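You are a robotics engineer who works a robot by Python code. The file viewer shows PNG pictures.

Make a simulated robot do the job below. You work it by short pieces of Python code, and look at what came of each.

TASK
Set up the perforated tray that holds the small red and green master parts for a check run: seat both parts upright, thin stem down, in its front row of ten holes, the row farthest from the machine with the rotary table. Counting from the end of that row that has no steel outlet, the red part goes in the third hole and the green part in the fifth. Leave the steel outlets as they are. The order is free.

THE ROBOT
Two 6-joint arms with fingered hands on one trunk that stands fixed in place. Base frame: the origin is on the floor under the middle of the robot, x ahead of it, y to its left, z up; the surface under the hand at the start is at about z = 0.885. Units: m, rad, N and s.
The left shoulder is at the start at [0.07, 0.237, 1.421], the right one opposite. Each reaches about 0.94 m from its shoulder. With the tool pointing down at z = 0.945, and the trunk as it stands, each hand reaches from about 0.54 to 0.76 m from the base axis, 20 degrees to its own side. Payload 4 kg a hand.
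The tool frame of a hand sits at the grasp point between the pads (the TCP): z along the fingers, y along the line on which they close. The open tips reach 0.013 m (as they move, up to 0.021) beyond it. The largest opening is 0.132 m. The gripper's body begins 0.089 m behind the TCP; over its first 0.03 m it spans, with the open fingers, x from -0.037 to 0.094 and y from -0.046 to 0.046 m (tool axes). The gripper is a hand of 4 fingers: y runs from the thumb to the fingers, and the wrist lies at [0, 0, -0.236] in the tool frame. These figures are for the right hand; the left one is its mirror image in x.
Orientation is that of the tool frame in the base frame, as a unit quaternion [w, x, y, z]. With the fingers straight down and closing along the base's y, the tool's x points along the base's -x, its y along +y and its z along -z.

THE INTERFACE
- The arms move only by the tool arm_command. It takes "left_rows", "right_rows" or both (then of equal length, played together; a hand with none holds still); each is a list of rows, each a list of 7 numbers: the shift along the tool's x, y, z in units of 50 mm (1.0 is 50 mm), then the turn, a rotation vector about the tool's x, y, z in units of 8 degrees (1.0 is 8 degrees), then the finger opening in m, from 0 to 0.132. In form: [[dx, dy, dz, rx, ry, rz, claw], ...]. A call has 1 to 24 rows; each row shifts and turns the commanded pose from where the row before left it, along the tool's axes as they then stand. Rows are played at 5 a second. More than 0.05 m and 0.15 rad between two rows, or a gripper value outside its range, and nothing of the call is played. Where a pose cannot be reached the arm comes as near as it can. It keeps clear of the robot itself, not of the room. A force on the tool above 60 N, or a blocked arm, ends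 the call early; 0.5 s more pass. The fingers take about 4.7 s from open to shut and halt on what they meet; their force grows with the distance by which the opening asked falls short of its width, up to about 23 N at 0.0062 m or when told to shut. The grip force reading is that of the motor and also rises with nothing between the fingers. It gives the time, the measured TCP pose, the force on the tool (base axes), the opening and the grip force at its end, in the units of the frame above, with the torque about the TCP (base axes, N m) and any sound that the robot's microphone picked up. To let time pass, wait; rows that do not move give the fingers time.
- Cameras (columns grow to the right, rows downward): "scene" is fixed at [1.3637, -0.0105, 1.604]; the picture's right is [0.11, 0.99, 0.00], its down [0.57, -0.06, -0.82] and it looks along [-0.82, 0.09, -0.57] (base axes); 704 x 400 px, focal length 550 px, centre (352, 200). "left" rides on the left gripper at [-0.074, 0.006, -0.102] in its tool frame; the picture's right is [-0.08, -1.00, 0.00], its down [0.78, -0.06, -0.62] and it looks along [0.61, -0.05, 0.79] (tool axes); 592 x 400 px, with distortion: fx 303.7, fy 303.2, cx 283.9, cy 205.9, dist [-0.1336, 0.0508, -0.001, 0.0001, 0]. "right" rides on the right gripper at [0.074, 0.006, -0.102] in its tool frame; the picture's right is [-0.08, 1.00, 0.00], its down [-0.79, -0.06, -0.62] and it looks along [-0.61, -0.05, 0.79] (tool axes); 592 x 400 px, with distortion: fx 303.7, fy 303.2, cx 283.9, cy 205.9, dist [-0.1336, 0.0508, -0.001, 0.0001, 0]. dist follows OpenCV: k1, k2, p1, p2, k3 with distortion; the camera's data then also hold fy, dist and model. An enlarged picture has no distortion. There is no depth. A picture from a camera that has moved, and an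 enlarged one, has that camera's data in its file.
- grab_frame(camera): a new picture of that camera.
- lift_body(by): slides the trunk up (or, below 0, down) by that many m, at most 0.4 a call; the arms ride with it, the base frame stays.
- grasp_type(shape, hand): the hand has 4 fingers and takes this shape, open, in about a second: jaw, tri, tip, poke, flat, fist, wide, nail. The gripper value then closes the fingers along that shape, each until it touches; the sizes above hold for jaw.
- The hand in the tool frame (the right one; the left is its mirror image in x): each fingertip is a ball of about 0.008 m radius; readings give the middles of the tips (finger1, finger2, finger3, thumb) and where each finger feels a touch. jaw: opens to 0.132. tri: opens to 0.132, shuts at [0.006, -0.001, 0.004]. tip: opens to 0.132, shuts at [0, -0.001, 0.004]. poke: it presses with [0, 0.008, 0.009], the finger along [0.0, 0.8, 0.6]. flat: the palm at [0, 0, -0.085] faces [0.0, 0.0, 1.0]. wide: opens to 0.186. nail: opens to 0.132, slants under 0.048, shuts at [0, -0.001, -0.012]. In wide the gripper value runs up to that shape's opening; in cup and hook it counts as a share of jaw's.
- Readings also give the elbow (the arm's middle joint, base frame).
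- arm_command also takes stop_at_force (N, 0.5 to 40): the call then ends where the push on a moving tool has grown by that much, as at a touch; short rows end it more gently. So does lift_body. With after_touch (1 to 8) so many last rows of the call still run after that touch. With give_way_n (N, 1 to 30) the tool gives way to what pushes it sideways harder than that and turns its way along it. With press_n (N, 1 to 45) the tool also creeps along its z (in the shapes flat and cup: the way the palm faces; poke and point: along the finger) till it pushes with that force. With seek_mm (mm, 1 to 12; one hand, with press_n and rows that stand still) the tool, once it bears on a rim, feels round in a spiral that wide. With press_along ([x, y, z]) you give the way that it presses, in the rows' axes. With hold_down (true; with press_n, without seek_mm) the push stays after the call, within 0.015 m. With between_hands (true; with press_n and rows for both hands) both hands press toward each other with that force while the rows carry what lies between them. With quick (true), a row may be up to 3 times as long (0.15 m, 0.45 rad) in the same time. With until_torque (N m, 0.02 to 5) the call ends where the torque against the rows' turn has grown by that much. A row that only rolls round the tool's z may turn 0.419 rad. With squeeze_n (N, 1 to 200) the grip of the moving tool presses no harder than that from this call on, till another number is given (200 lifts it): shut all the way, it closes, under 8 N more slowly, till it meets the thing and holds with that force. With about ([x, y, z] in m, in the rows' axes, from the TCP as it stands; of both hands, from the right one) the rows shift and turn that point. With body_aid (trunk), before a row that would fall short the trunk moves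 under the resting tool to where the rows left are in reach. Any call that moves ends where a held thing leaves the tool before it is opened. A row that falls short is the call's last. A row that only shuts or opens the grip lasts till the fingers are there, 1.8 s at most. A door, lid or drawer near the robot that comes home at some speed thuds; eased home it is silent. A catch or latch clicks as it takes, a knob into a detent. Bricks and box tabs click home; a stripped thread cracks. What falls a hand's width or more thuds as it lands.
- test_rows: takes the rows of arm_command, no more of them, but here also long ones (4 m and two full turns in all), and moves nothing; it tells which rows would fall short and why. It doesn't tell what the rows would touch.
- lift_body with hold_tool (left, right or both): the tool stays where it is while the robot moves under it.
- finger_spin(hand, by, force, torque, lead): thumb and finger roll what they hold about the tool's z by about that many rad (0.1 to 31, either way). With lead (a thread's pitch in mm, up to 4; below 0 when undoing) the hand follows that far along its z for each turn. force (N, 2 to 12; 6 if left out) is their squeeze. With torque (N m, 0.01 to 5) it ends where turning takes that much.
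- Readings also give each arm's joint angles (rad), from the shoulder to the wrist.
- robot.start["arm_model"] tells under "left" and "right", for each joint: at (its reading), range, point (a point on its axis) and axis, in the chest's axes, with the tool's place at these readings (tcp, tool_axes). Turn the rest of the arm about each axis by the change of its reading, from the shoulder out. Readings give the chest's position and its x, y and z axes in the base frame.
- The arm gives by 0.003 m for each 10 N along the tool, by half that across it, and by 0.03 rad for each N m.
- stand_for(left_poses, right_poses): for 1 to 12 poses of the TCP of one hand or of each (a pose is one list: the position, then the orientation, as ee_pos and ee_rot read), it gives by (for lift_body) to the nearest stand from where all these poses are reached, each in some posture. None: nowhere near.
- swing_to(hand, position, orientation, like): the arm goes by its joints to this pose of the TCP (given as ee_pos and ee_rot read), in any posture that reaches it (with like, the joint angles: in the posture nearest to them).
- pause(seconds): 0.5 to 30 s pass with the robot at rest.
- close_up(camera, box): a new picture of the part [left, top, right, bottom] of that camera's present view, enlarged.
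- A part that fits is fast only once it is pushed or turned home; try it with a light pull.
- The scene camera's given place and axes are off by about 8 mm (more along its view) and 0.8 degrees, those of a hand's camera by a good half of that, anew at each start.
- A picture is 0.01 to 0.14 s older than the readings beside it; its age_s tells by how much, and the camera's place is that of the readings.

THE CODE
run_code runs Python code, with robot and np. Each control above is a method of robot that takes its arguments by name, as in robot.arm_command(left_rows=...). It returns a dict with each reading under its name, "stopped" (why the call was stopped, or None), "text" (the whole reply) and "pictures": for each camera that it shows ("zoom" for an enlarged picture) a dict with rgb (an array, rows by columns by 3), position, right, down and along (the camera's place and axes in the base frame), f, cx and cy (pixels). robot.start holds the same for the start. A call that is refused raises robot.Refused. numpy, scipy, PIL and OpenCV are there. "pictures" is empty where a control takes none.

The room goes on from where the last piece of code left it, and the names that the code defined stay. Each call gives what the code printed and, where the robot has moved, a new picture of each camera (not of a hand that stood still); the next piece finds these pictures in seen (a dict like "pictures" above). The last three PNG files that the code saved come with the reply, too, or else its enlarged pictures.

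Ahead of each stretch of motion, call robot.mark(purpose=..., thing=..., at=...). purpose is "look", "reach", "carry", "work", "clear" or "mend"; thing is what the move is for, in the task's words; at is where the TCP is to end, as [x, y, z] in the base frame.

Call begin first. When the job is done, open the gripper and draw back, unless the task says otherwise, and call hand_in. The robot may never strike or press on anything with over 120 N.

Request:
begin()

```text
The code runs in /workdir/runs/start0.
time: 0.0
left_ee_pos: [0.5119, 0.4269, 1.2682]
left_ee_rot: [0.0, 0.0, 1.0, 0.0]
left_ft_force: [0.0, -0.3, -0.2]
left_moment: [0.0, 0.0, 0.0]
left_gripper_width: 0.1318
left_gripper_force: 0.1
left_shape: jaw
left_fingertips: [[-0.023, 0.0742, 0.0054], [0.0, 0.0741, 0.0052], [0.0232, 0.0741, 0.005], [0.0004, -0.0762, 0.0039]]
left_joint angles: [-0.407, 2.494, 0.0, 1.787, -0.719, 0.997, -1.417]
left_elbow: [0.2114, 0.4538, 1.6726]
right_ee_pos: [0.6988, -0.2363, 1.1102]
right_ee_rot: [-0.001, 0.0, 1.0, 0.0]
right_ft_force: [-1.0, -0.5, 0.1]
right_moment: [0.0, -0.01, 0.01]
right_gripper_width: 0.1321
right_gripper_force: 0.0
right_shape: jaw
right_fingertips: [[0.0227, 0.0738, 0.0044], [-0.0008, 0.0741, 0.0056], [-0.0225, 0.0745, 0.0047], [-0.0004, -0.0753, 0.0031]]
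right_joint angles: [0.929, 0.0, 0.0, 1.079, 0.0, -2.007, -1.571]
right_elbow: [0.3756, -0.2358, 1.2302]
trunk travel left (down, up): [-0.904, 0.036]
chest position: [0.0007, -0.0002, 1.4213]
chest axes: [[1.0, 0.0001, -0.0004], [-0.0001, 1.0, -0.0001], [0.0004, 0.0001, 1.0]]
at 0 s; pictures: scene, right, left
```

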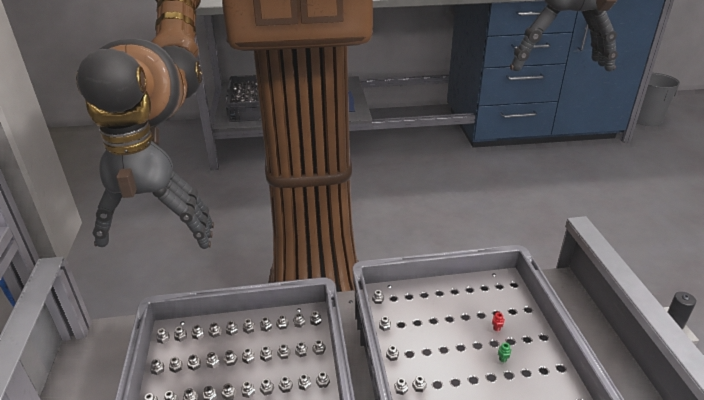

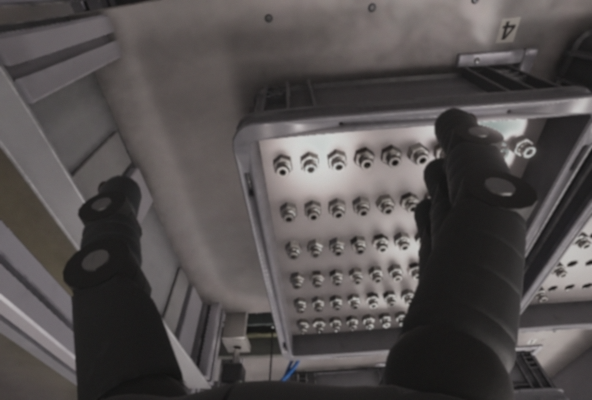

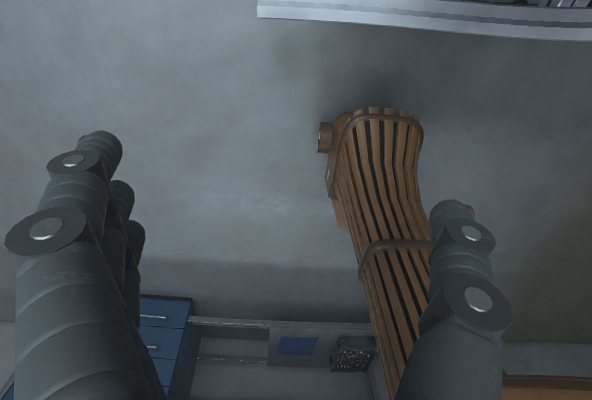

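```python
import json
from PIL import Image
s=robot.start
print(s.keys())
for k,p in s['pictures'].items():
    print(k,{a:(b if a!='rgb' else b.shape) for a,b in p.items()})
print(s['arm_model'])
r=robot.close_up(camera='scene',box=[340,230,640,400])
z1=r['pictures']['zoom']; print({a:(b if a!='rgb' else b.shape) for a,b in z1.items()})
r=robot.close_up(camera='scene',box=[450,295,560,375])
z2=r['pictures']['zoom']
```

```text
dict_keys(['stopped', 'text', 'time', 'left_ee_pos', 'left_ee_rot', 'left_ft_force', 'left_moment', 'left_gripper_width', 'left_gripper_force', 'left_shape', 'left_fingertips', 'left_joint angles', 'left_elbow', 'right_ee_pos', 'right_ee_rot', 'right_ft_force', 'right_moment', 'right_gripper_width', 'right_gripper_force', 'right_shape', 'right_fingertips', 'right_joint angles', 'right_elbow', 'trunk travel left (down, up)', 'chest position', 'chest axes', 'pictures', 'arm_model'])
scene {'position': array([ 1.3637, -0.0105,  1.604 ]), 'right': array([0.1087, 0.9941, 0.    ]), 'down': array([ 0.5666, -0.062 , -0.8217]), 'along': array([-0.8168,  0.0893, -0.5699]), 'f': 549.5, 'cx': 352.0, 'cy': 200.0, 'age_s': 0.038, 'rgb': (400, 704, 3)}
right {'position': array([ 0.6249, -0.2303,  1.2126]), 'right': array([7.670e-02, 9.971e-01, 8.000e-04]), 'down': array([ 0.7854, -0.0609,  0.616 ]), 'along': array([ 0.6142, -0.0467, -0.7878]), 'f': 303.7, 'cx': 283.9, 'cy': 205.9, 'fy': 303.2, 'dist': array([-1.336e-01,  5.080e-02, -1.000e-03,  1.000e-04,  0.000e+00]), 'model': 'radial', 'age_s': 0.022, 'rgb': (400, 592, 3)}
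left {'position': array([0.5853, 0.4336, 1.3709]), 'right': array([ 7.880e-02, -9.969e-01,  5.000e-04]), 'down': array([-0.785 , -0.0617,  0.6165]), 'along': array([-0.6145, -0.049 , -0.7874]), 'f': 303.7, 'cx': 283.9, 'cy': 205.9, 'fy': 303.2, 'dist': array([-1.336e-01,  5.080e-02, -1.000e-03,  1.000e-04,  0.000e+00]), 'model': 'radial', 'age_s': 0.047, 'rgb': (400, 592, 3)}
{'left': {'at': [-0.40649, 2.49477, 0.0, 1.78652, -0.71977, 0.99658, -1.41668], 'range': [[-1.15192, 2.96706], [-0.40143, 2.56563], [0.0, 0.0], [0.03491, 2.51327], [-2.86234, 2.86234], [-2.00713, 2.00713], [-3.00197, 3.00197]], 'point': [[0.0695, 0.1637, 0.0003], [0.0695, 0.2366, 0.0003], [0.1034, 0.3014, 0.0791], [0.2112, 0.4526, 0.2507], [0.3177, 0.4569, 0.2111], [0.5105, 0.4269, 0.085], [0.5105, 0.4269, 0.03]], 'axis': [[0.0, -1.0, -0.0001], [0.9186, 0.0, -0.3951], [0.0, 0.0, 0.0], [-0.2381, 0.7981, -0.5536], [-0.8299, 0.1289, 0.5429], [0.1536, 0.9881, 0.0002], [-0.0004, -0.0001, 1.0]], 'slides': [False, False, False, False, False, False, False], 'tcp': [0.5106, 0.427, -0.1513], 'tool_axes': [[-1.0, 0.0001, -0.0004], [0.0001, 1.0, 0.0001], [0.0004, 0.0001, -1.0]]}, 'right': {'at': [0.92904, 0.00017, 0.0, 1.07861, 0.00017, -2.00765, -1.57027], 'range': [[-1.15192, 2.96706], [-0.40143, 2.56563], [0.0, 0.0], [0.03491, 2.51327], [-2.86234, 2.86234], [-2.00713, 2.00713], [-3.00197, 3.00197]], 'point': [[0.0695, -0.1639, 0.0003], [0.0695, -0.2368, 0.0003], [0.1556, -0.2368, -0.0641], [0.3754, -0.2369, -0.1891], [0.4876, -0.2369, -0.1712], [0.6981, -0.2369, -0.0728], [0.6981, -0.2369, -0.1278]], 'axis': [[0.0, -1.0, -0.0001], [-0.5983, 0.0001, -0.8013], [0.0, 0.0, 0.0], [-0.0001, -1.0, 0.0], [0.9059, -0.0001, 0.4234], [0.0, -1.0, -0.0002], [0.0004, 0.0002, -1.0]], 'slides': [False, False, False, False,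 False, False, False], 'tcp': [0.6982, -0.2369, -0.3091], 'tool_axes': [[-1.0, 0.0005, -0.0004], [0.0005, 1.0, 0.0002], [0.0004, 0.0002, -1.0]]}}
{'position': array([ 1.3637, -0.0105,  1.604 ]), 'right': array([0.1087, 0.9941, 0.    ]), 'down': array([ 0.5666, -0.062 , -0.8217]), 'along': array([-0.8168,  0.0893, -0.5699]), 'f': 1289.5, 'cx': 28.2, 'cy': -69.3, 'age_s': 0.038, 'rgb': (400, 704, 3)}
at 0 s; pictures: 002_zoom.png, 003_zoom.png
```

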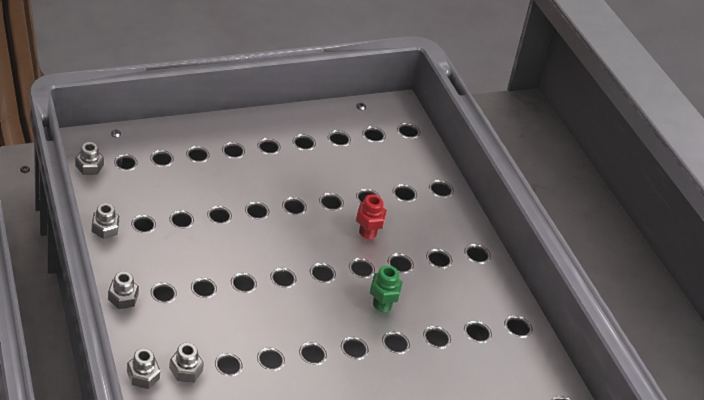

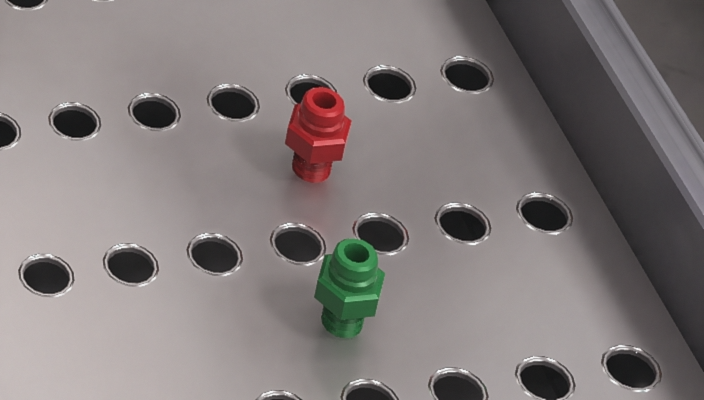

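```python
def cu(cam,box,name=None):
    r=robot.close_up(camera=cam,box=box); z=r['pictures']['zoom']
    if name: Image.fromarray(z['rgb']).save(name)
    return z
za=cu('scene',[470,303,530,337],'a.png')
zb=cu('scene',[475,335,535,369],'b.png')
zc=cu('right',[200,270,592,400],'c.png')
```

```text
at 0 s; pictures: a.png, b.png, c.png
```

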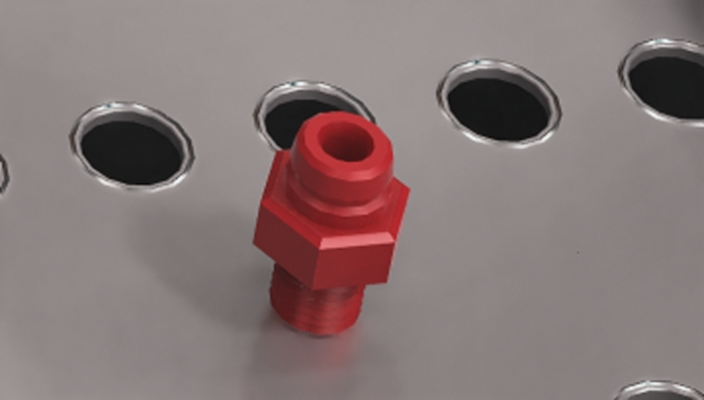

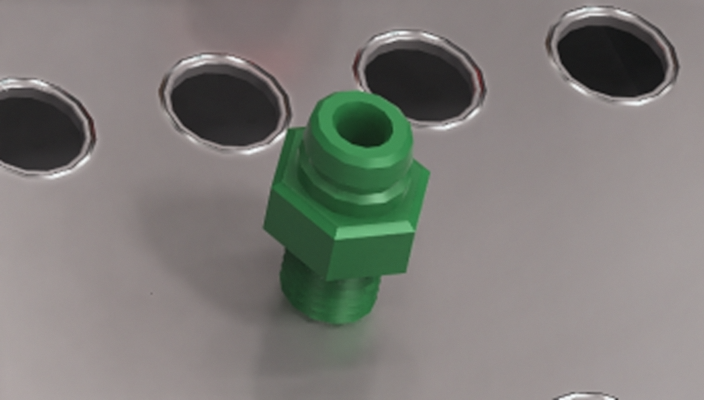

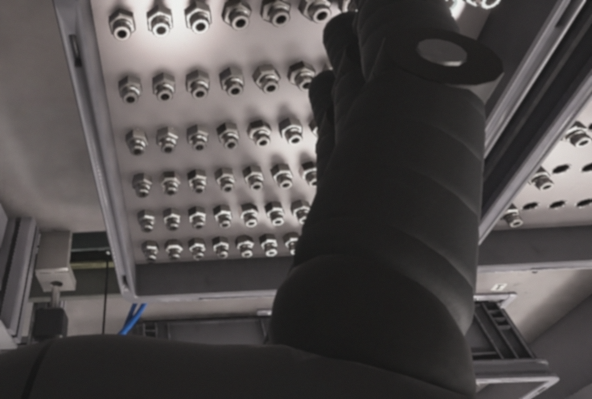

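```python
import cv2
def ray(p,u,v):
    if 'dist' in p and p.get('dist') is not None:
        K=np.array([[p['f'],0,p['cx']],[0,p.get('fy',p['f']),p['cy']],[0,0,1]])
        x,y=cv2.undistortPointsIter(np.array([[[u,v]]],float),K,np.array(p['dist']),None,None,(3,100,1e-9))[0,0]
    else:
        x=(u-p['cx'])/p['f']; y=(v-p['cy'])/p.get('fy',p['f'])
    d=np.array(p['along'])+x*np.array(p['right'])+y*np.array(p['down'])
    return np.array(p['position']),d/np.linalg.norm(d)
def onz(p,u,v,z):
    o,d=ray(p,u,v); return o+d*(z-o[2])/d[2]
def proj(p,X):
    X=np.array(X)-p['position']; c=np.array([X@p['right'],X@p['down'],X@p['along']])
    x,y=c[0]/c[2],c[1]/c[2]
    if p.get('dist') is not None:
        k1,k2,p1,p2,k3=p['dist']; r2=x*x+y*y; k=1+k1*r2+k2*r2**2+k3*r2**3
        x,y=x*k+2*p1*x*y+p2*(r2+2*x*x),y*k+p1*(r2+2*y*y)+2*p2*x*y
    return np.array([p['f']*x+p['cx'],p.get('fy',p['f'])*y+p['cy']])
def tri(rays):
    A=np.zeros((3,3));b=np.zeros(3)
    for o,d in rays:
        M=np.eye(3)-np.outer(d,d);A+=M;b+=M@o
    X=np.linalg.solve(A,b)
    return X,[np.linalg.norm(np.cross(X-o,d)) for o,d in rays]
zd=cu('scene',[140,295,340,400],'a.png')
ze=cu('right',[255,125,455,260],'b.png')
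zf=cu('scene',[380,360,440,394],'c.png')
for u,v in [(126,161),(408,130),(143,224),(440,188),(163,292),(477,253),(229,364),(517,326)]:
    print(onz(z1,u,v,0.885).round(4))
```

```text
[0.654  0.1436 0.885 ]
[0.6444 0.3738 0.885 ]
[0.7193 0.145  0.885 ]
[0.7082 0.3759 0.885 ]
[0.7826 0.1475 0.885 ]
[0.7726 0.3788 0.885 ]
[0.8457 0.1792 0.885 ]
[0.8371 0.3807 0.885 ]
at 0 s; pictures: a.png, b.png, c.png
```

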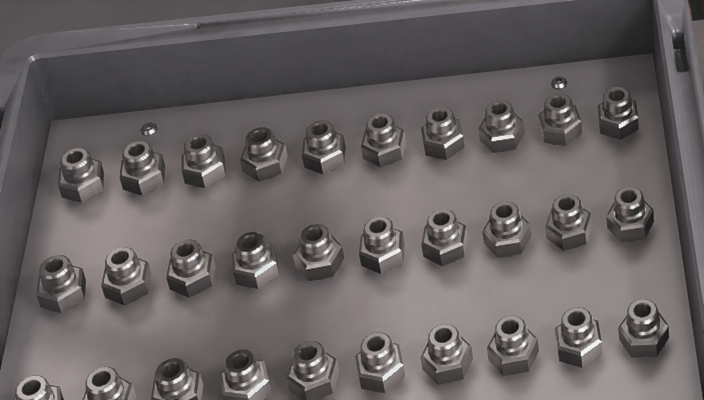

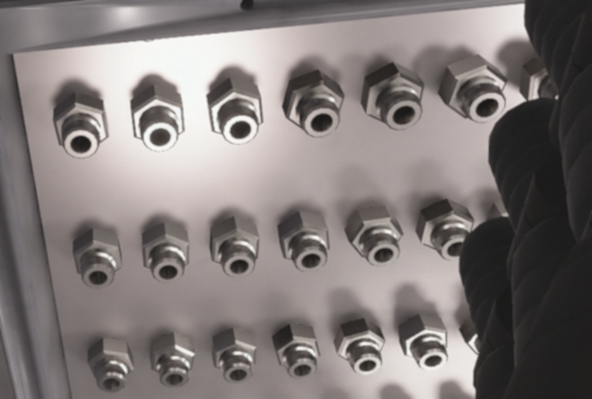

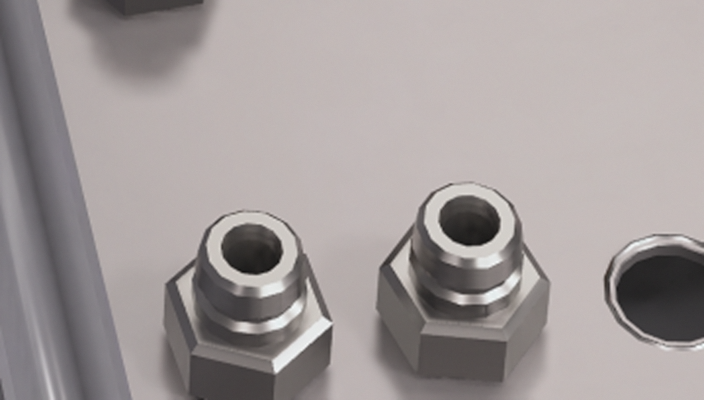

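```python
S=[(75,155),(135,149),(198,142),(260,135),(320,128),(381,121),(55,263),(120,255),(185,247),(250,239),(315,231),(379,224),(32,383),(102,375),(171,366),(240,357),(308,348),(376,340)]
Rr=[(81,143),(160,136),(240,129),(321,122),(404,115),(488,107),(97,276),(168,270),(239,265),(312,259),(384,254),(457,248),(112,383),(175,379),(238,374),(303,369),(368,364),(433,360)]
P=[]
for a,b in zip(S,Rr):
    X,e=tri([ray(zd,*a),ray(ze,*b)]);P.append(X);print(X.round(4),np.round(e,4))
zg=cu('scene',[340,235,560,330],'a.png')
zh=cu('scene',[520,180,704,400],'b.png')
zi=cu('right',[420,0,592,200],'c.png')
```

```text
[ 0.7703 -0.238   0.9735] [0.0045 0.0045]
[ 0.7699 -0.2127  0.9733] [0.0042 0.0042]
[ 0.7693 -0.1866  0.9732] [0.0045 0.0045]
[ 0.7687 -0.1605  0.9731] [0.0047 0.0047]
[ 0.7681 -0.1346  0.9734] [0.0044 0.0044]
[ 0.7673 -0.1084  0.9734] [0.0044 0.0044]
[ 0.8274 -0.2364  0.9733] [0.0048 0.0048]
[ 0.8267 -0.2107  0.9734] [0.0045 0.0045]
[ 0.8261 -0.1849  0.9737] [0.0046 0.0046]
[ 0.8254 -0.1589  0.9738] [0.0044 0.0044]
[ 0.8249 -0.133   0.9741] [0.0047 0.0047]
[ 0.8244 -0.1071  0.9739] [0.0048 0.0048]
[ 0.8843 -0.2344  0.974 ] [0.0046 0.0046]
[ 0.884  -0.2087  0.974 ] [0.0047 0.0047]
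[ 0.8832 -0.1832  0.974 ] [0.0048 0.0048]
[ 0.8824 -0.1573  0.9741] [0.0047 0.0047]
[ 0.8816 -0.1316  0.9742] [0.0047 0.0047]
[ 0.8813 -0.1058  0.9743] [0.0049 0.0049]
at 0 s; pictures: a.png, b.png, c.png
```

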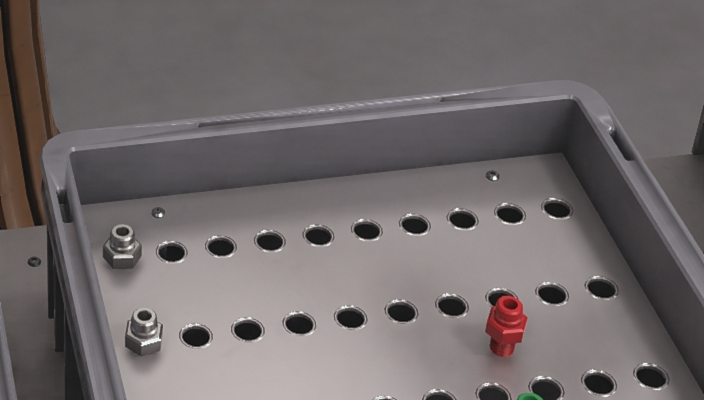

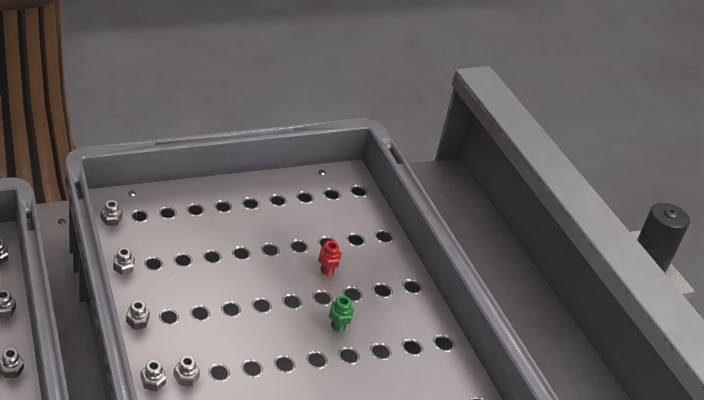

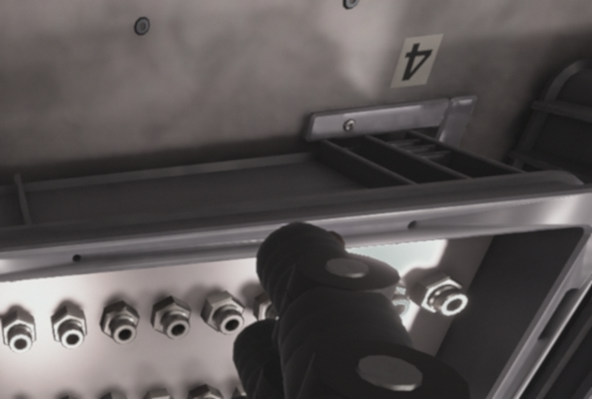

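```python
from scipy.spatial.transform import Rotation as Rot
def Rq(q): return Rot.from_quat([q[1],q[2],q[3],q[0]]).as_matrix()
def qR(R):
    q=Rot.from_matrix(R).as_quat(); return [q[3],q[0],q[1],q[2]]
def tips(r,h): return np.array(r[h+'_ee_pos'])+np.array(r[h+'_fingertips'])@Rq(r[h+'_ee_rot']).T
zp=0.956
for uv in [(80,205),(563,152),(171,251),(556,208),(462,218),(367,229)]: print(uv,onz(zg,*uv,zp).round(4))
c=onz(zg,563,152,zp)
for h in [0.03,0.035,0.04,0.045]: print(h,proj(zg,c+[0,0,h]))
print('red',onz(za,316,300,zp),'green',onz(zb,329,288,zp))
def draw(z,pts,name,rad=0.008):
    im=z['rgb'].copy()
    for X in pts:
        u=proj(z,X); d=(X-z['position'])@z['along']
        cv2.circle(im,(int(u[0]),int(u[1])),max(1,int(rad*z['f']/d)),(255,255,0),1)
    Image.fromarray(im).save(name)
zr=cu('scene',[80,180,230,265]); draw(zr,tips(s,'right'),'a.png')
zl=cu('scene',[490,0,640,85]); draw(zl,tips(s,'left'),'b.png')
zr2=cu('scene',[30,110,290,258],'c.png')
```

```text
(80, 205) [0.6859 0.0858 0.956 ]
(563, 152) [0.6733 0.3549 0.956 ]
(171, 251) [0.7247 0.1279 0.956 ]
(556, 208) [0.7156 0.3357 0.956 ]
(462, 218) [0.7175 0.2839 0.956 ]
(367, 229) [0.72   0.2322 0.956 ]
0.03 [572.49364703 110.12943388]
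0.035 [574.10254457 103.01661906]
0.04 [575.72116465  95.86082164]
0.045 [577.34959566  88.66165082]
red [0.80624171 0.27604238 0.956     ] green [0.86476188 0.26568141 0.956     ]
at 0 s; pictures: a.png, b.png, c.png
```

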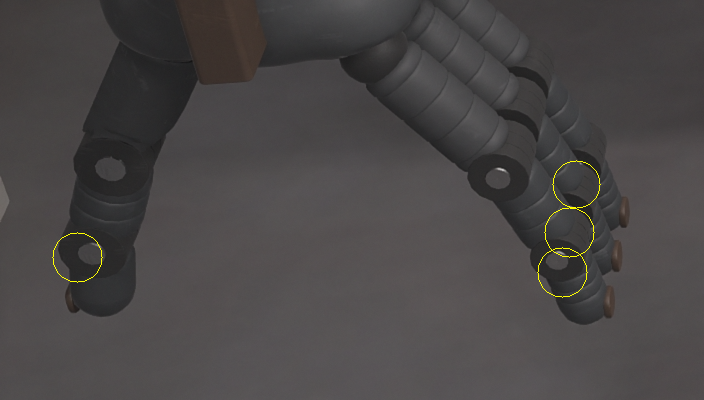

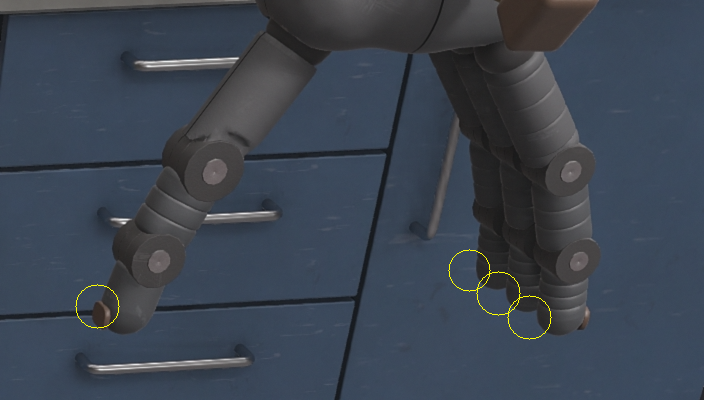

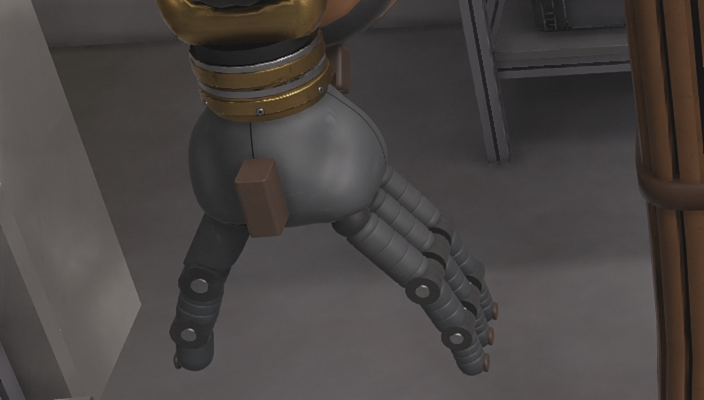

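```python
from scipy.optimize import least_squares
from scipy import ndimage as ndi
# grid: i = row from the robot (0..), j = hole counted from the +y end (0..9)
g0=np.array([0.7156,0.3357,zp]); gu=(np.array([0.7247,0.1279,zp])-g0)/8; gv=np.array([0.0575,0.0021,0])
def fit_hole(z,uv,rpx,thr=18):
    g=cv2.GaussianBlur(cv2.cvtColor(z['rgb'],cv2.COLOR_RGB2GRAY).astype(np.float32),(0,0),0.8)
    H,W=g.shape; yy,xx=np.mgrid[:H,:W]; rr=np.hypot(xx-uv[0],yy-uv[1])
    ring=(rr>rpx*1.35)&(rr<rpx*1.7)
    F=lambda x,y:np.stack([np.ones_like(x),x,y,x*x,x*y,y*y],-1)
    X=(xx-uv[0])/rpx;Y=(yy-uv[1])/rpx
    co=np.linalg.lstsq(F(X[ring],Y[ring]),g[ring],rcond=None)[0]
    m=(np.abs(g-F(X,Y)@co)>thr)&(rr<rpx*1.4)
    m=ndi.binary_fill_holes(ndi.binary_closing(m,iterations=3))
    cs,_=cv2.findContours(m.astype(np.uint8),cv2.RETR_EXTERNAL,cv2.CHAIN_APPROX_NONE)
    c=max(cs,key=cv2.contourArea); h=cv2.convexHull(c)
    return cv2.fitEllipse(h)
def norm(z,u,v): return np.array([(u-z['cx'])/z['f'],(v-z['cy'])/z.get('fy',z['f'])])
sc=s['pictures']['scene']
holes_sc={}
for i in range(4):
    for j in [0,1,2,4,6,7,8]:
        if (i,j) in [(1,2),(2,2),(3,8)]: continue
        X=g0+gu*j+gv*i; u=proj(sc,X)
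        t=min(u[1]-33,400-67)
        z=cu('scene',[u[0]-59,t,u[0]+59,t+67]); uv=proj(z,X)
        rpx=0.0085*z['f']/((X-z['position'])@z['along'])
        e=fit_hole(z,uv,rpx)
        holes_sc[i,j]=norm(z,e[0][0]+.5,e[0][1]+.5)
        print(i,j,np.round(np.array(e[0])-uv,1),np.round(np.array(e[1])/rpx*8.5,2))
zt=cu('right',[70,160,170,228],'a.png'); zt2=cu('right',[400,95,540,190],'b.png')
zt3=cu('left',[50,110,190,205],'c.png')
```

```text
0 0 [1.2 1.1] [11.49 17.27]
0 1 [1.1 1.1] [11.47 17.19]
0 2 [0.8 1.3] [11.49 17.16]
0 4 [0.6 1.5] [11.6  16.84]
0 6 [0.5 1.9] [11.74 16.8 ]
0 7 [0.7 1.9] [11.86 16.68]
0 8 [0.8 2. ] [11.84 16.67]
1 0 [2.2 2.1] [11.75 17.51]
1 1 [1.9 1.9] [11.81 17.58]
1 4 [0.9 1.8] [12.13 17.07]
1 6 [0.6 2.2] [12.11 16.98]
1 7 [0.7 2.2] [12.26 16.91]
1 8 [0.8 2.3] [12.35 16.87]
2 0 [3.3 2.9] [12.34 17.82]
2 1 [3.  3.1] [12.35 17.64]
2 4 [1.7 3. ] [12.64 17.35]
2 6 [0.9 3. ] [12.84 17.12]
2 7 [0.8 2.8] [13.03 17.01]
2 8 [0.9 2.9] [13.16 16.97]
3 0 [5.1 5. ] [12.78 18.31]
3 1 [4.4 4.5] [12.66 18.25]
3 2 [3.5 4.5] [12.83 17.97]
3 4 [2.4 4.4] [13.09 17.65]
3 6 [1.3 4.2] [13.58 17.36]
3 7 [1.  4.2] [13.79 17.21]
at 0 s; pictures: a.png, b.png, c.png
```

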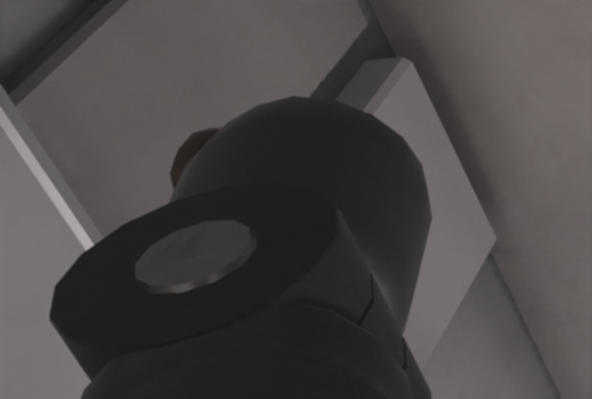

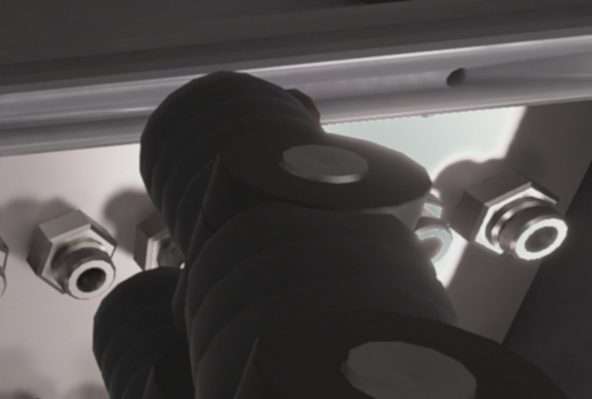

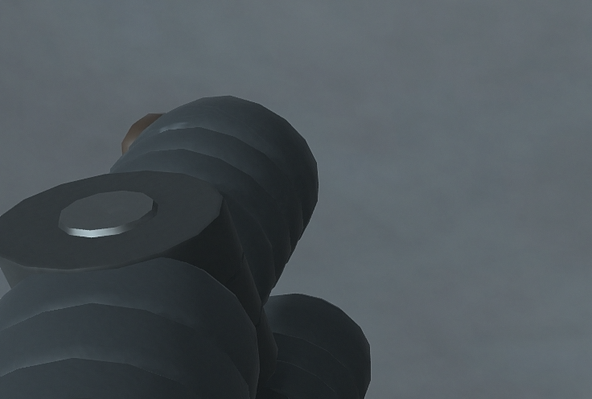

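```python
def camR(p):
    M=np.array([p['right'],p['down'],p['along']]).T
    U,_,V=np.linalg.svd(M); return U@V
def corr(p,d):
    R=camR(p); return np.array(p['position'])+R@d[:3], R@Rot.from_rotvec(d[3:]).as_matrix()
def pn(cam,X):
    c=(np.asarray(X)-cam[0])@cam[1]; return c[...,:2]/c[...,2:3]
def grid(g,pu,pv,i,j):
    c,s_=np.cos(g[3]),np.sin(g[3]); return g[:3]+i*pv*np.array([c,s_,0])+j*pu*np.array([s_,-c,0])
nomt=np.array([[0.023,0.074,0.005],[0,0.074,0.005],[-0.023,0.074,0.005],[0,-0.076,0.004]])
def tw(r,h,P): return np.array(r[h+'_ee_pos'])+np.asarray(P)@Rq(r[h+'_ee_rot']).T
TR=tw(s,'right',nomt); TL=tw(s,'left',nomt*[-1,1,1])
rc=s['pictures']['right']
ft_obs=[(TR[3],norm(zr,103,288)),(TR[2],norm(zr,584,299)),(TL[3],norm(zl,124,311)),(TL[0],norm(zl,561,312))]
fr_obs=[(TR[3],norm(zt,302,226)),(TR[0],norm(zt2,228,158))]
def res0(x):
    ds,dr,gl,gr,pu,pv=x[:6],x[6:12],x[12:16],x[16:20],x[20],x[21]
    cs,cr=corr(sc,ds),corr(rc,dr)
    r=[ds[:3]/[.005,.005,.008],ds[3:]/.009,dr[:3]/.003,dr[3:]/.005]
    for (i,j),n in holes_sc.items(): r.append((pn(cs,grid(gl,pu,pv,i,j))-n)/1e-4)
    for k,(a,b) in enumerate(zip(S,Rr)):
        X=grid(gr,pu,pv,k//6,-(k%6))
        r.append((pn(cs,X)-norm(zd,*a))/5e-4); r.append((pn(cr,X)-norm(ze,*b))/1.2e-3)
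    for X,n in ft_obs: r.append((pn(cs,X)-n)/1.2e-3)
    for X,n in fr_obs: r.append((pn(cr,X)-n)/6e-3)
    return np.concatenate(r)
x0=np.r_[np.zeros(12),g0,0.04,P[0],0.03,0.026,0.057]
o=least_squares(res0,x0,x_scale=0.001); x=o.x; sd=np.sqrt(np.diag(np.linalg.inv(o.jac.T@o.jac)))
np.set_printoptions(precision=4,suppress=True,linewidth=150)
print(o.cost,len(o.fun)); print(x); print(sd); print(o.fun[:12],o.fun[-12:])
xb=x.copy()
cs=corr(sc,x[:6]); gl=x[12:16]
def onzc(cam,n,z):
    d=cam[1]@np.r_[n,1]; return cam[0]+d*(z-cam[0][2])/d[2]
print('holes',grid(gl,x[20],x[21],0,2),grid(gl,x[20],x[21],0,4))
print('red',onzc(cs,norm(za,316,300),gl[2]),'green',onzc(cs,norm(zb,329,288),gl[2]))
for h in [.028,.03,.032,.034]: print(h,onzc(cs,norm(za,343,141),gl[2]+h),onzc(cs,norm(zb,362,123),gl[2]+h))
# hex bottom-edge corners
for z,c in [(za,[(253,242),(314,288),(387,281)]),(zb,[(263,227),(329,279),(406,271)])]:
    Q=np.array([onzc(cs,norm(z,*u),gl[2]+0.012) for u in c]); D=np.diff(Q,axis=0)
    print(Q,np.linalg.norm(D,axis=1),np.degrees(np.arctan2(D[:,1],D[:,0])),'centre',Q[0]+Q[2]-Q[1])
```

```text
24.515750551438543 146
[-0.0037  0.0004  0.0064  0.0062 -0.0065  0.0103  0.0015 -0.0001 -0.0057 -0.0074  0.0013 -0.0046  0.7216  0.3179  0.9682  0.0335  0.767  -0.2405
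  0.9839  0.0337  0.0253  0.0568]
[0.0019 0.0012 0.0012 0.0013 0.0019 0.0012 0.0007 0.0007 0.0006 0.0028 0.0027 0.0024 0.0014 0.0011 0.0012 0.002  0.0006 0.0005 0.0008 0.0024 0.0001
 0.0001]
[-0.7409  0.0849  0.8004  0.6923 -0.7209  1.1397  0.4897 -0.017  -1.9017 -1.4765  0.2632 -0.9151] [-0.8973 -0.4327  0.8821 -0.3597  0.2146 -0.5607 -0.4124  0.5332  0.179  -0.4852 -0.0217  0.2961]
holes [0.7233 0.2672 0.9682] [0.7249 0.2166 0.9682]
red [0.8094 0.2592 0.9682] green [0.8667 0.249  0.9682]
0.028 [0.8084 0.2591 0.9962] [0.8654 0.2494 0.9962]
0.03 [0.8102 0.2582 0.9982] [0.867  0.2485 0.9982]
0.032 [0.8121 0.2573 1.0002] [0.8686 0.2476 1.0002]
0.034 [0.8139 0.2564 1.0022] [0.8703 0.2467 1.0022]
[[0.8094 0.2493 0.9802]
 [0.8178 0.2545 0.9802]
 [0.8178 0.264  0.9802]] [0.0099 0.0095] [31.5254 90.165 ] centre [0.8094 0.2588 0.9802]
[[0.8663 0.2392 0.9802]
 [0.8748 0.2444 0.9802]
 [0.8747 0.2539 0.9802]] [0.01   0.0095] [31.8001 90.358 ] centre [0.8663 0.2487 0.9802]
at 0 s; pictures: none, as the robot has not moved
```

```python
robot.mark(purpose='reach',thing='red master part',at=[0.809,0.259,0.988])
r=robot.grasp_type(shape='tip',hand='left'); print(r['text'])
last=r
z=cu('scene',[490,0,650,91],'a.png')
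```

```text
time: 0.9
left_ee_pos: [0.5119, 0.4269, 1.2683]
left_ee_rot: [0.0, 0.0, 1.0, 0.0]
left_ft_force: [0.1, -0.7, 0.6]
left_moment: [0.02, -0.01, -0.01]
left_gripper_width: 0.1319
left_gripper_force: 0.0
left_shape: tip
left_fingertips: [[-0.0228, 0.0985, -0.0094], [0.0, 0.0741, 0.0052], [0.0233, 0.0986, -0.0085], [-0.0004, -0.0764, 0.003]]
left_joint angles: [-0.407, 2.494, 0.0, 1.787, -0.721, 0.997, -1.417]
left_elbow: [0.2114, 0.4538, 1.6726]
right_ee_pos: [0.6988, -0.2364, 1.1101]
right_ee_rot: [-0.001, 0.0, 1.0, 0.0]
right_ft_force: [0.5, 0.6, -0.2]
right_moment: [0.02, 0.01, -0.02]
right_gripper_width: 0.1321
right_gripper_force: 0.1
right_shape: jaw
right_fingertips: [[0.0227, 0.0738, 0.0044], [-0.0008, 0.0741, 0.0056], [-0.0225, 0.0745, 0.0047], [-0.0004, -0.0753, 0.0031]]
right_joint angles: [0.929, 0.0, 0.0, 1.079, 0.0, -2.007, -1.571]
right_elbow: [0.3756, -0.2358, 1.2302]
trunk travel left (down, up): [-0.904, 0.036]
chest position: [0.0007, -0.0002, 1.4213]
chest axes: [[1.0, 0.0001, -0.0004], [-0.0001, 1.0, -0.0001], [0.0004, 0.0001, 1.0]]
at 1 s; pictures: scene, a.png
```

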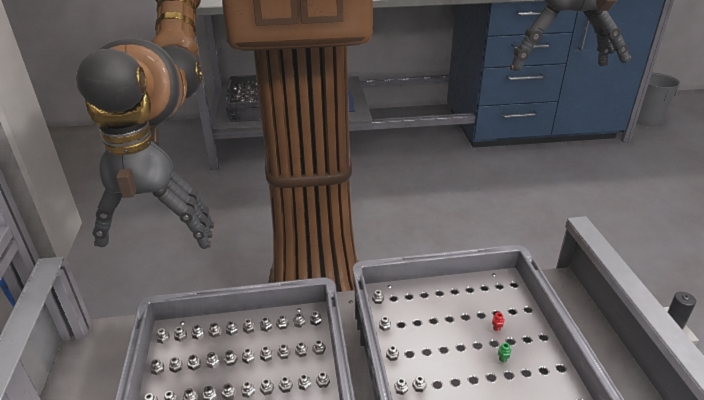

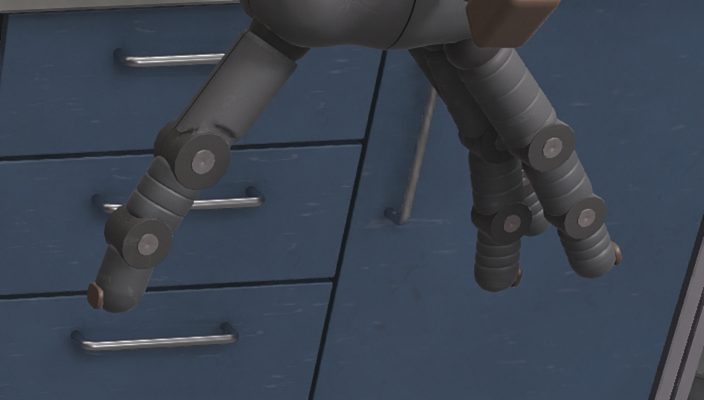

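```python
def to_tool(r,h,X): return (np.asarray(X)-np.array(r[h+'_ee_pos']))@Rq(r[h+'_ee_rot'])
def onx(cam,n,x):
    d=cam[1]@np.r_[n,1]; return cam[0]+d*(x-cam[0][0])/d[0]
for nm,uv,xt in [('th base',(283,35),0),('th k1',(203,161),.012),('th k2',(147,243),.011),('th tip',(119,290),0),('f1 base',(490,50),.023),('f1 k1',(553,147),.034),('f1 k2',(586,217),.033),('f1 tip',(593,256),.023),('f2 k2',(511,223),.01),('f2 tip',(496,271),0)]:
    print(nm,to_tool(last,'left',onx(cs,norm(z,*uv),0.5119+xt)))
for nm,uv,xt in [('f1 k1 jaw',(571,174),.034),('f1 k2 jaw',(579,261),.033)]:
    print(nm,to_tool(last,'left',onx(cs,norm(zl,*uv),0.5119+xt)))
zp=gl[2]
print('junction',onzc(cs,norm(zg,80,205),zp),onzc(cs,norm(zg,563,152),zp))
for uv in [(68,152),(572,97),(65,134),(560,80),(300,108),(603,95),(44,160),(704,245),(704,310)]: print(uv,onzc(cs,norm(zg,*uv),zp+0.0385))
def ori(psi,th):
    return Rot.from_euler('z',psi,degrees=True).as_matrix()@Rot.from_euler('y',-th,degrees=True).as_matrix()@np.diag([1.,-1,-1])
pin=np.array([0,-0.001,0.0045])
def pose(P,R): return list(np.asarray(P)-R@pin)+qR(R)
for nm,Pp in [('red',[0.8094,0.259,zp+.0165]),('green',[0.8665,0.249,zp+.0165])]:
    for th in ([10,12,14,16,18,20,24,28] if nm=='red' else [24,26,28,30,32,34,36]):
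        r=robot.stand_for(left_poses=[pose(Pp,ori(30,th))]); print(nm,th,r['text'][:200])
```

```text
th base [ 0.     -0.0296 -0.0883]
th k1 [-0.012  -0.0566 -0.0479]
th k2 [-0.011  -0.0722 -0.0177]
th tip [-0.     -0.0753  0.0043]
f1 base [-0.023   0.037  -0.0865]
f1 k1 [-0.034   0.0633 -0.0543]
f1 k2 [-0.033   0.0838 -0.0273]
f1 tip [-0.023   0.0972 -0.0083]
f2 k2 [-0.01    0.0693 -0.0178]
f2 tip [0.     0.0743 0.0047]
f1 k1 jaw [-0.034   0.0581 -0.0488]
f1 k2 jaw [-0.033   0.0698 -0.0177]
junction [0.6886 0.0739 0.9682] [0.6795 0.3363 0.9682]
(68, 152) [0.6902 0.0676 1.0067]
(572, 97) [0.6797 0.3349 1.0067]
(65, 134) [0.6763 0.0678 1.0067]
(560, 80) [0.6654 0.3336 1.0067]
(300, 108) [0.6709 0.1918 1.0067]
(603, 95) [0.6801 0.3515 1.0067]
(44, 160) [0.6947 0.0548 1.0067]
(704, 245) [0.7925 0.3575 1.0067]
(704, 310) [0.8322 0.3402 1.0067]
red 10 by: None
red 12 by: None
red 14 by: None
red 16 by: None
red 18 by: None
red 20 by: None
red 24 by: -0.2
red 28 by: -0.2
green 24 by: None
green 26 by: None
green 28 by: None
green 30 by: None
green 32 by: None
green 34 by: None
green 36 by: None
at 1 s; pictures: scene
```

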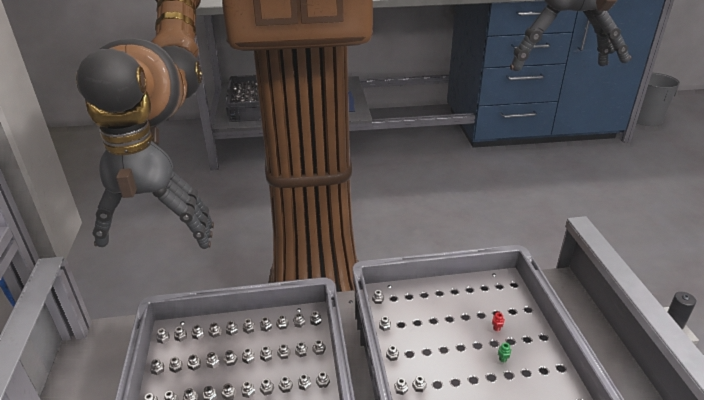

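```python
am=s['arm_model']['left']; at=np.array(am['at']); rng=np.array(am['range']); pts=np.array(am['point']); axs=np.array(am['axis'])
act=[0,1,3,4,5,6]
def fk(q,chest):
    R=np.eye(3);t=np.zeros(3);J=[]
    for k in act:
        J.append(R@pts[k]+t+chest)
        Rk=Rot.from_rotvec(axs[k]/np.linalg.norm(axs[k])*(q[k]-at[k])).as_matrix()
        t=t+R@(pts[k]-Rk@pts[k]);R=R@Rk
    return R@np.array(am['tcp'])+t+chest,R@np.array(am['tool_axes']).T,np.array(J)
def ik(p,R,chest,q0):
    def f(v):
        q=np.zeros(7);q[act]=v;a,b,_=fk(q,chest)
        return np.r_[a-p,0.2*Rot.from_matrix(b@R.T).as_rotvec()]
    lo,hi=rng[act,0],rng[act,1]
    o=least_squares(f,np.clip(np.array(q0)[act],lo+1e-4,hi-1e-4),bounds=(lo,hi))
    q=np.zeros(7);q[act]=o.x;return q,np.linalg.norm(o.fun)
ch=np.array(s['chest position'])
for e in [0.035,0.1,0.2,0.3,0.4,0.5,0.6,0.7,0.8]:
    q=at.copy();q[3]=e;J=fk(q,ch)[2];print(e,np.linalg.norm(J[4]-J[1]))
Pr=np.array([0.8094,0.259,zp+.0165]);Pg=np.array([0.8665,0.249,zp+.0165])
for nm,Pp in [('red',Pr),('green',Pg)]:
  for psi in [-30,0,15,30]:
    for th in range(10,60,2):
        r=robot.stand_for(left_poses=[pose(Pp,ori(psi,th))])
        if r['by'] is not None:
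            R=ori(psi,th); w=Pp-R@pin-0.236*R[:,2]; sh=ch+pts[1]+[0,0,r['by']]
            print(nm,psi,th,r['text'],w-sh,np.linalg.norm(w-sh));break
```

```text
0.035 0.7010419533842288
0.1 0.7023047389203818
0.2 0.702799705227796
0.3 0.7015390309051959
0.4 0.6985258723517087
0.5 0.6937677738870389
0.6 0.6872766492593829
0.7 0.6790687524683606
0.8 0.6691646380107436
red -30 22 by: -0.2 [ 0.6607  0.0668 -0.0139] 0.6641892993033265
red 0 18 by: -0.2 [ 0.6649  0.0216 -0.0082] 0.6652822667306022
red 15 20 by: -0.2 [ 0.66    0.0003 -0.0109] 0.660095806172139
red 30 22 by: -0.2 [ 0.6617 -0.0233 -0.0139] 0.6622338158646512
green -30 42 by: -0.2 [ 0.6564  0.0922 -0.0582] 0.6654241277492075
green 0 34 by: -0.2 [ 0.6618  0.0116 -0.0375] 0.662977672628566
green 15 36 by: -0.2 [ 0.66   -0.025  -0.0423] 0.6618394775037124
green 30 42 by: -0.2 [ 0.6574 -0.0687 -0.0582] 0.6635710488243856
at 1 s; pictures: scene
```

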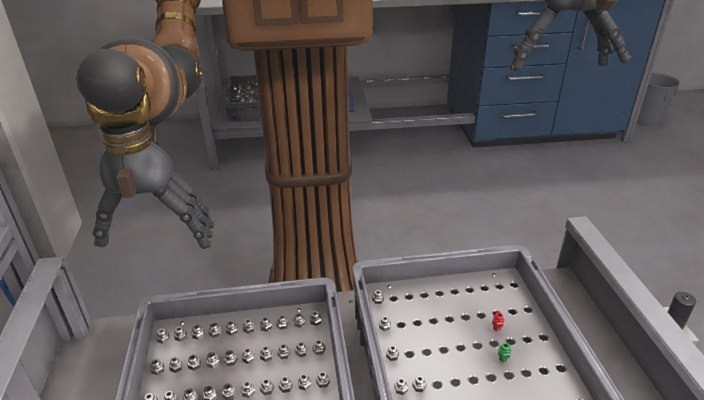

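```python
def row_between(p0,R0,p1,R1,claw):
    return list(R0.T@(np.asarray(p1)-p0)/0.05)+list(np.degrees(Rot.from_matrix(R0.T@R1).as_rotvec())/8)+[claw]
p0=np.array(last['right_ee_pos']);R0=Rq(last['right_ee_rot'])
Rt=Rot.from_euler('y',-30,degrees=True).as_matrix()@R0
for d in [0.67,0.68,0.685,0.69,0.695,0.70,0.71,0.73]:
    w=ch+np.array([0.0695+d,-0.2368,0]); p=w+0.2363*Rt[:,2]
    r=robot.test_rows(right_rows=[row_between(p0,R0,p,Rt,0.132)]); print(d,r['text'])
```

```text
0.67 every row is in reach
right fingertips at the last pose, as now bent (base frame): [[0.84, -0.163, 1.202], [0.86, -0.163, 1.214], [0.88, -0.163, 1.225], [0.859, -0.312, 1.215]]
0.68 every row is in reach
right fingertips at the last pose, as now bent (base frame): [[0.85, -0.163, 1.202], [0.87, -0.163, 1.214], [0.89, -0.163, 1.225], [0.869, -0.312, 1.215]]
0.685 every row is in reach
right fingertips at the last pose, as now bent (base frame): [[0.855, -0.163, 1.202], [0.875, -0.163, 1.214], [0.895, -0.163, 1.225], [0.874, -0.312, 1.215]]
0.69 every row is in reach
right fingertips at the last pose, as now bent (base frame): [[0.86, -0.163, 1.202], [0.88, -0.163, 1.214], [0.9, -0.163, 1.225], [0.879, -0.312, 1.215]]
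0.695 every row is in reach
right fingertips at the last pose, as now bent (base frame): [[0.865, -0.163, 1.202], [0.885, -0.163, 1.214], [0.905, -0.163, 1.225], [0.884, -0.312, 1.215]]
0.7 every row is in reach
right fingertips at the last pose, as now bent (base frame): [[0.87, -0.163, 1.202], [0.89, -0.163, 1.214], [0.91, -0.163, 1.225], [0.889, -0.312, 1.215]]
0.71 right hand would fall short: row 1 (row 1: the arm is stretched; short by 0.013 m and 0.017 rad; no clear posture reaches the last pose from here; it does with the tool turned by [0.0, -0.524, 0.0] rad about the base axes; with body_aid the robot looks for a place from which the rows are in reach)
right fingertips at the last pose, as now bent (base frame): [[0.88, -0.163, 1.202], [0.9, -0.163, 1.214], [0.92, -0.163, 1.225], [0.899, -0.312, 1.215]]
0.73 right hand would fall short: row 1 (row 1: the arm is stretched; short by 0.057 m and 0.122 rad; no clear posture reaches the last pose from here; it does with the tool turned by [0.0, -0.524, 0.0] rad about the base axes; with body_aid the robot looks for a place from which the rows are in reach)
right fingertips at the last pose, as now bent (base frame): [[0.9, -0.163, 1.203], [0.92, -0.163, 1.214], [0.94, -0.164, 1.226], [0.919, -0.312, 1.215]]
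at 1 s; pictures: scene
```

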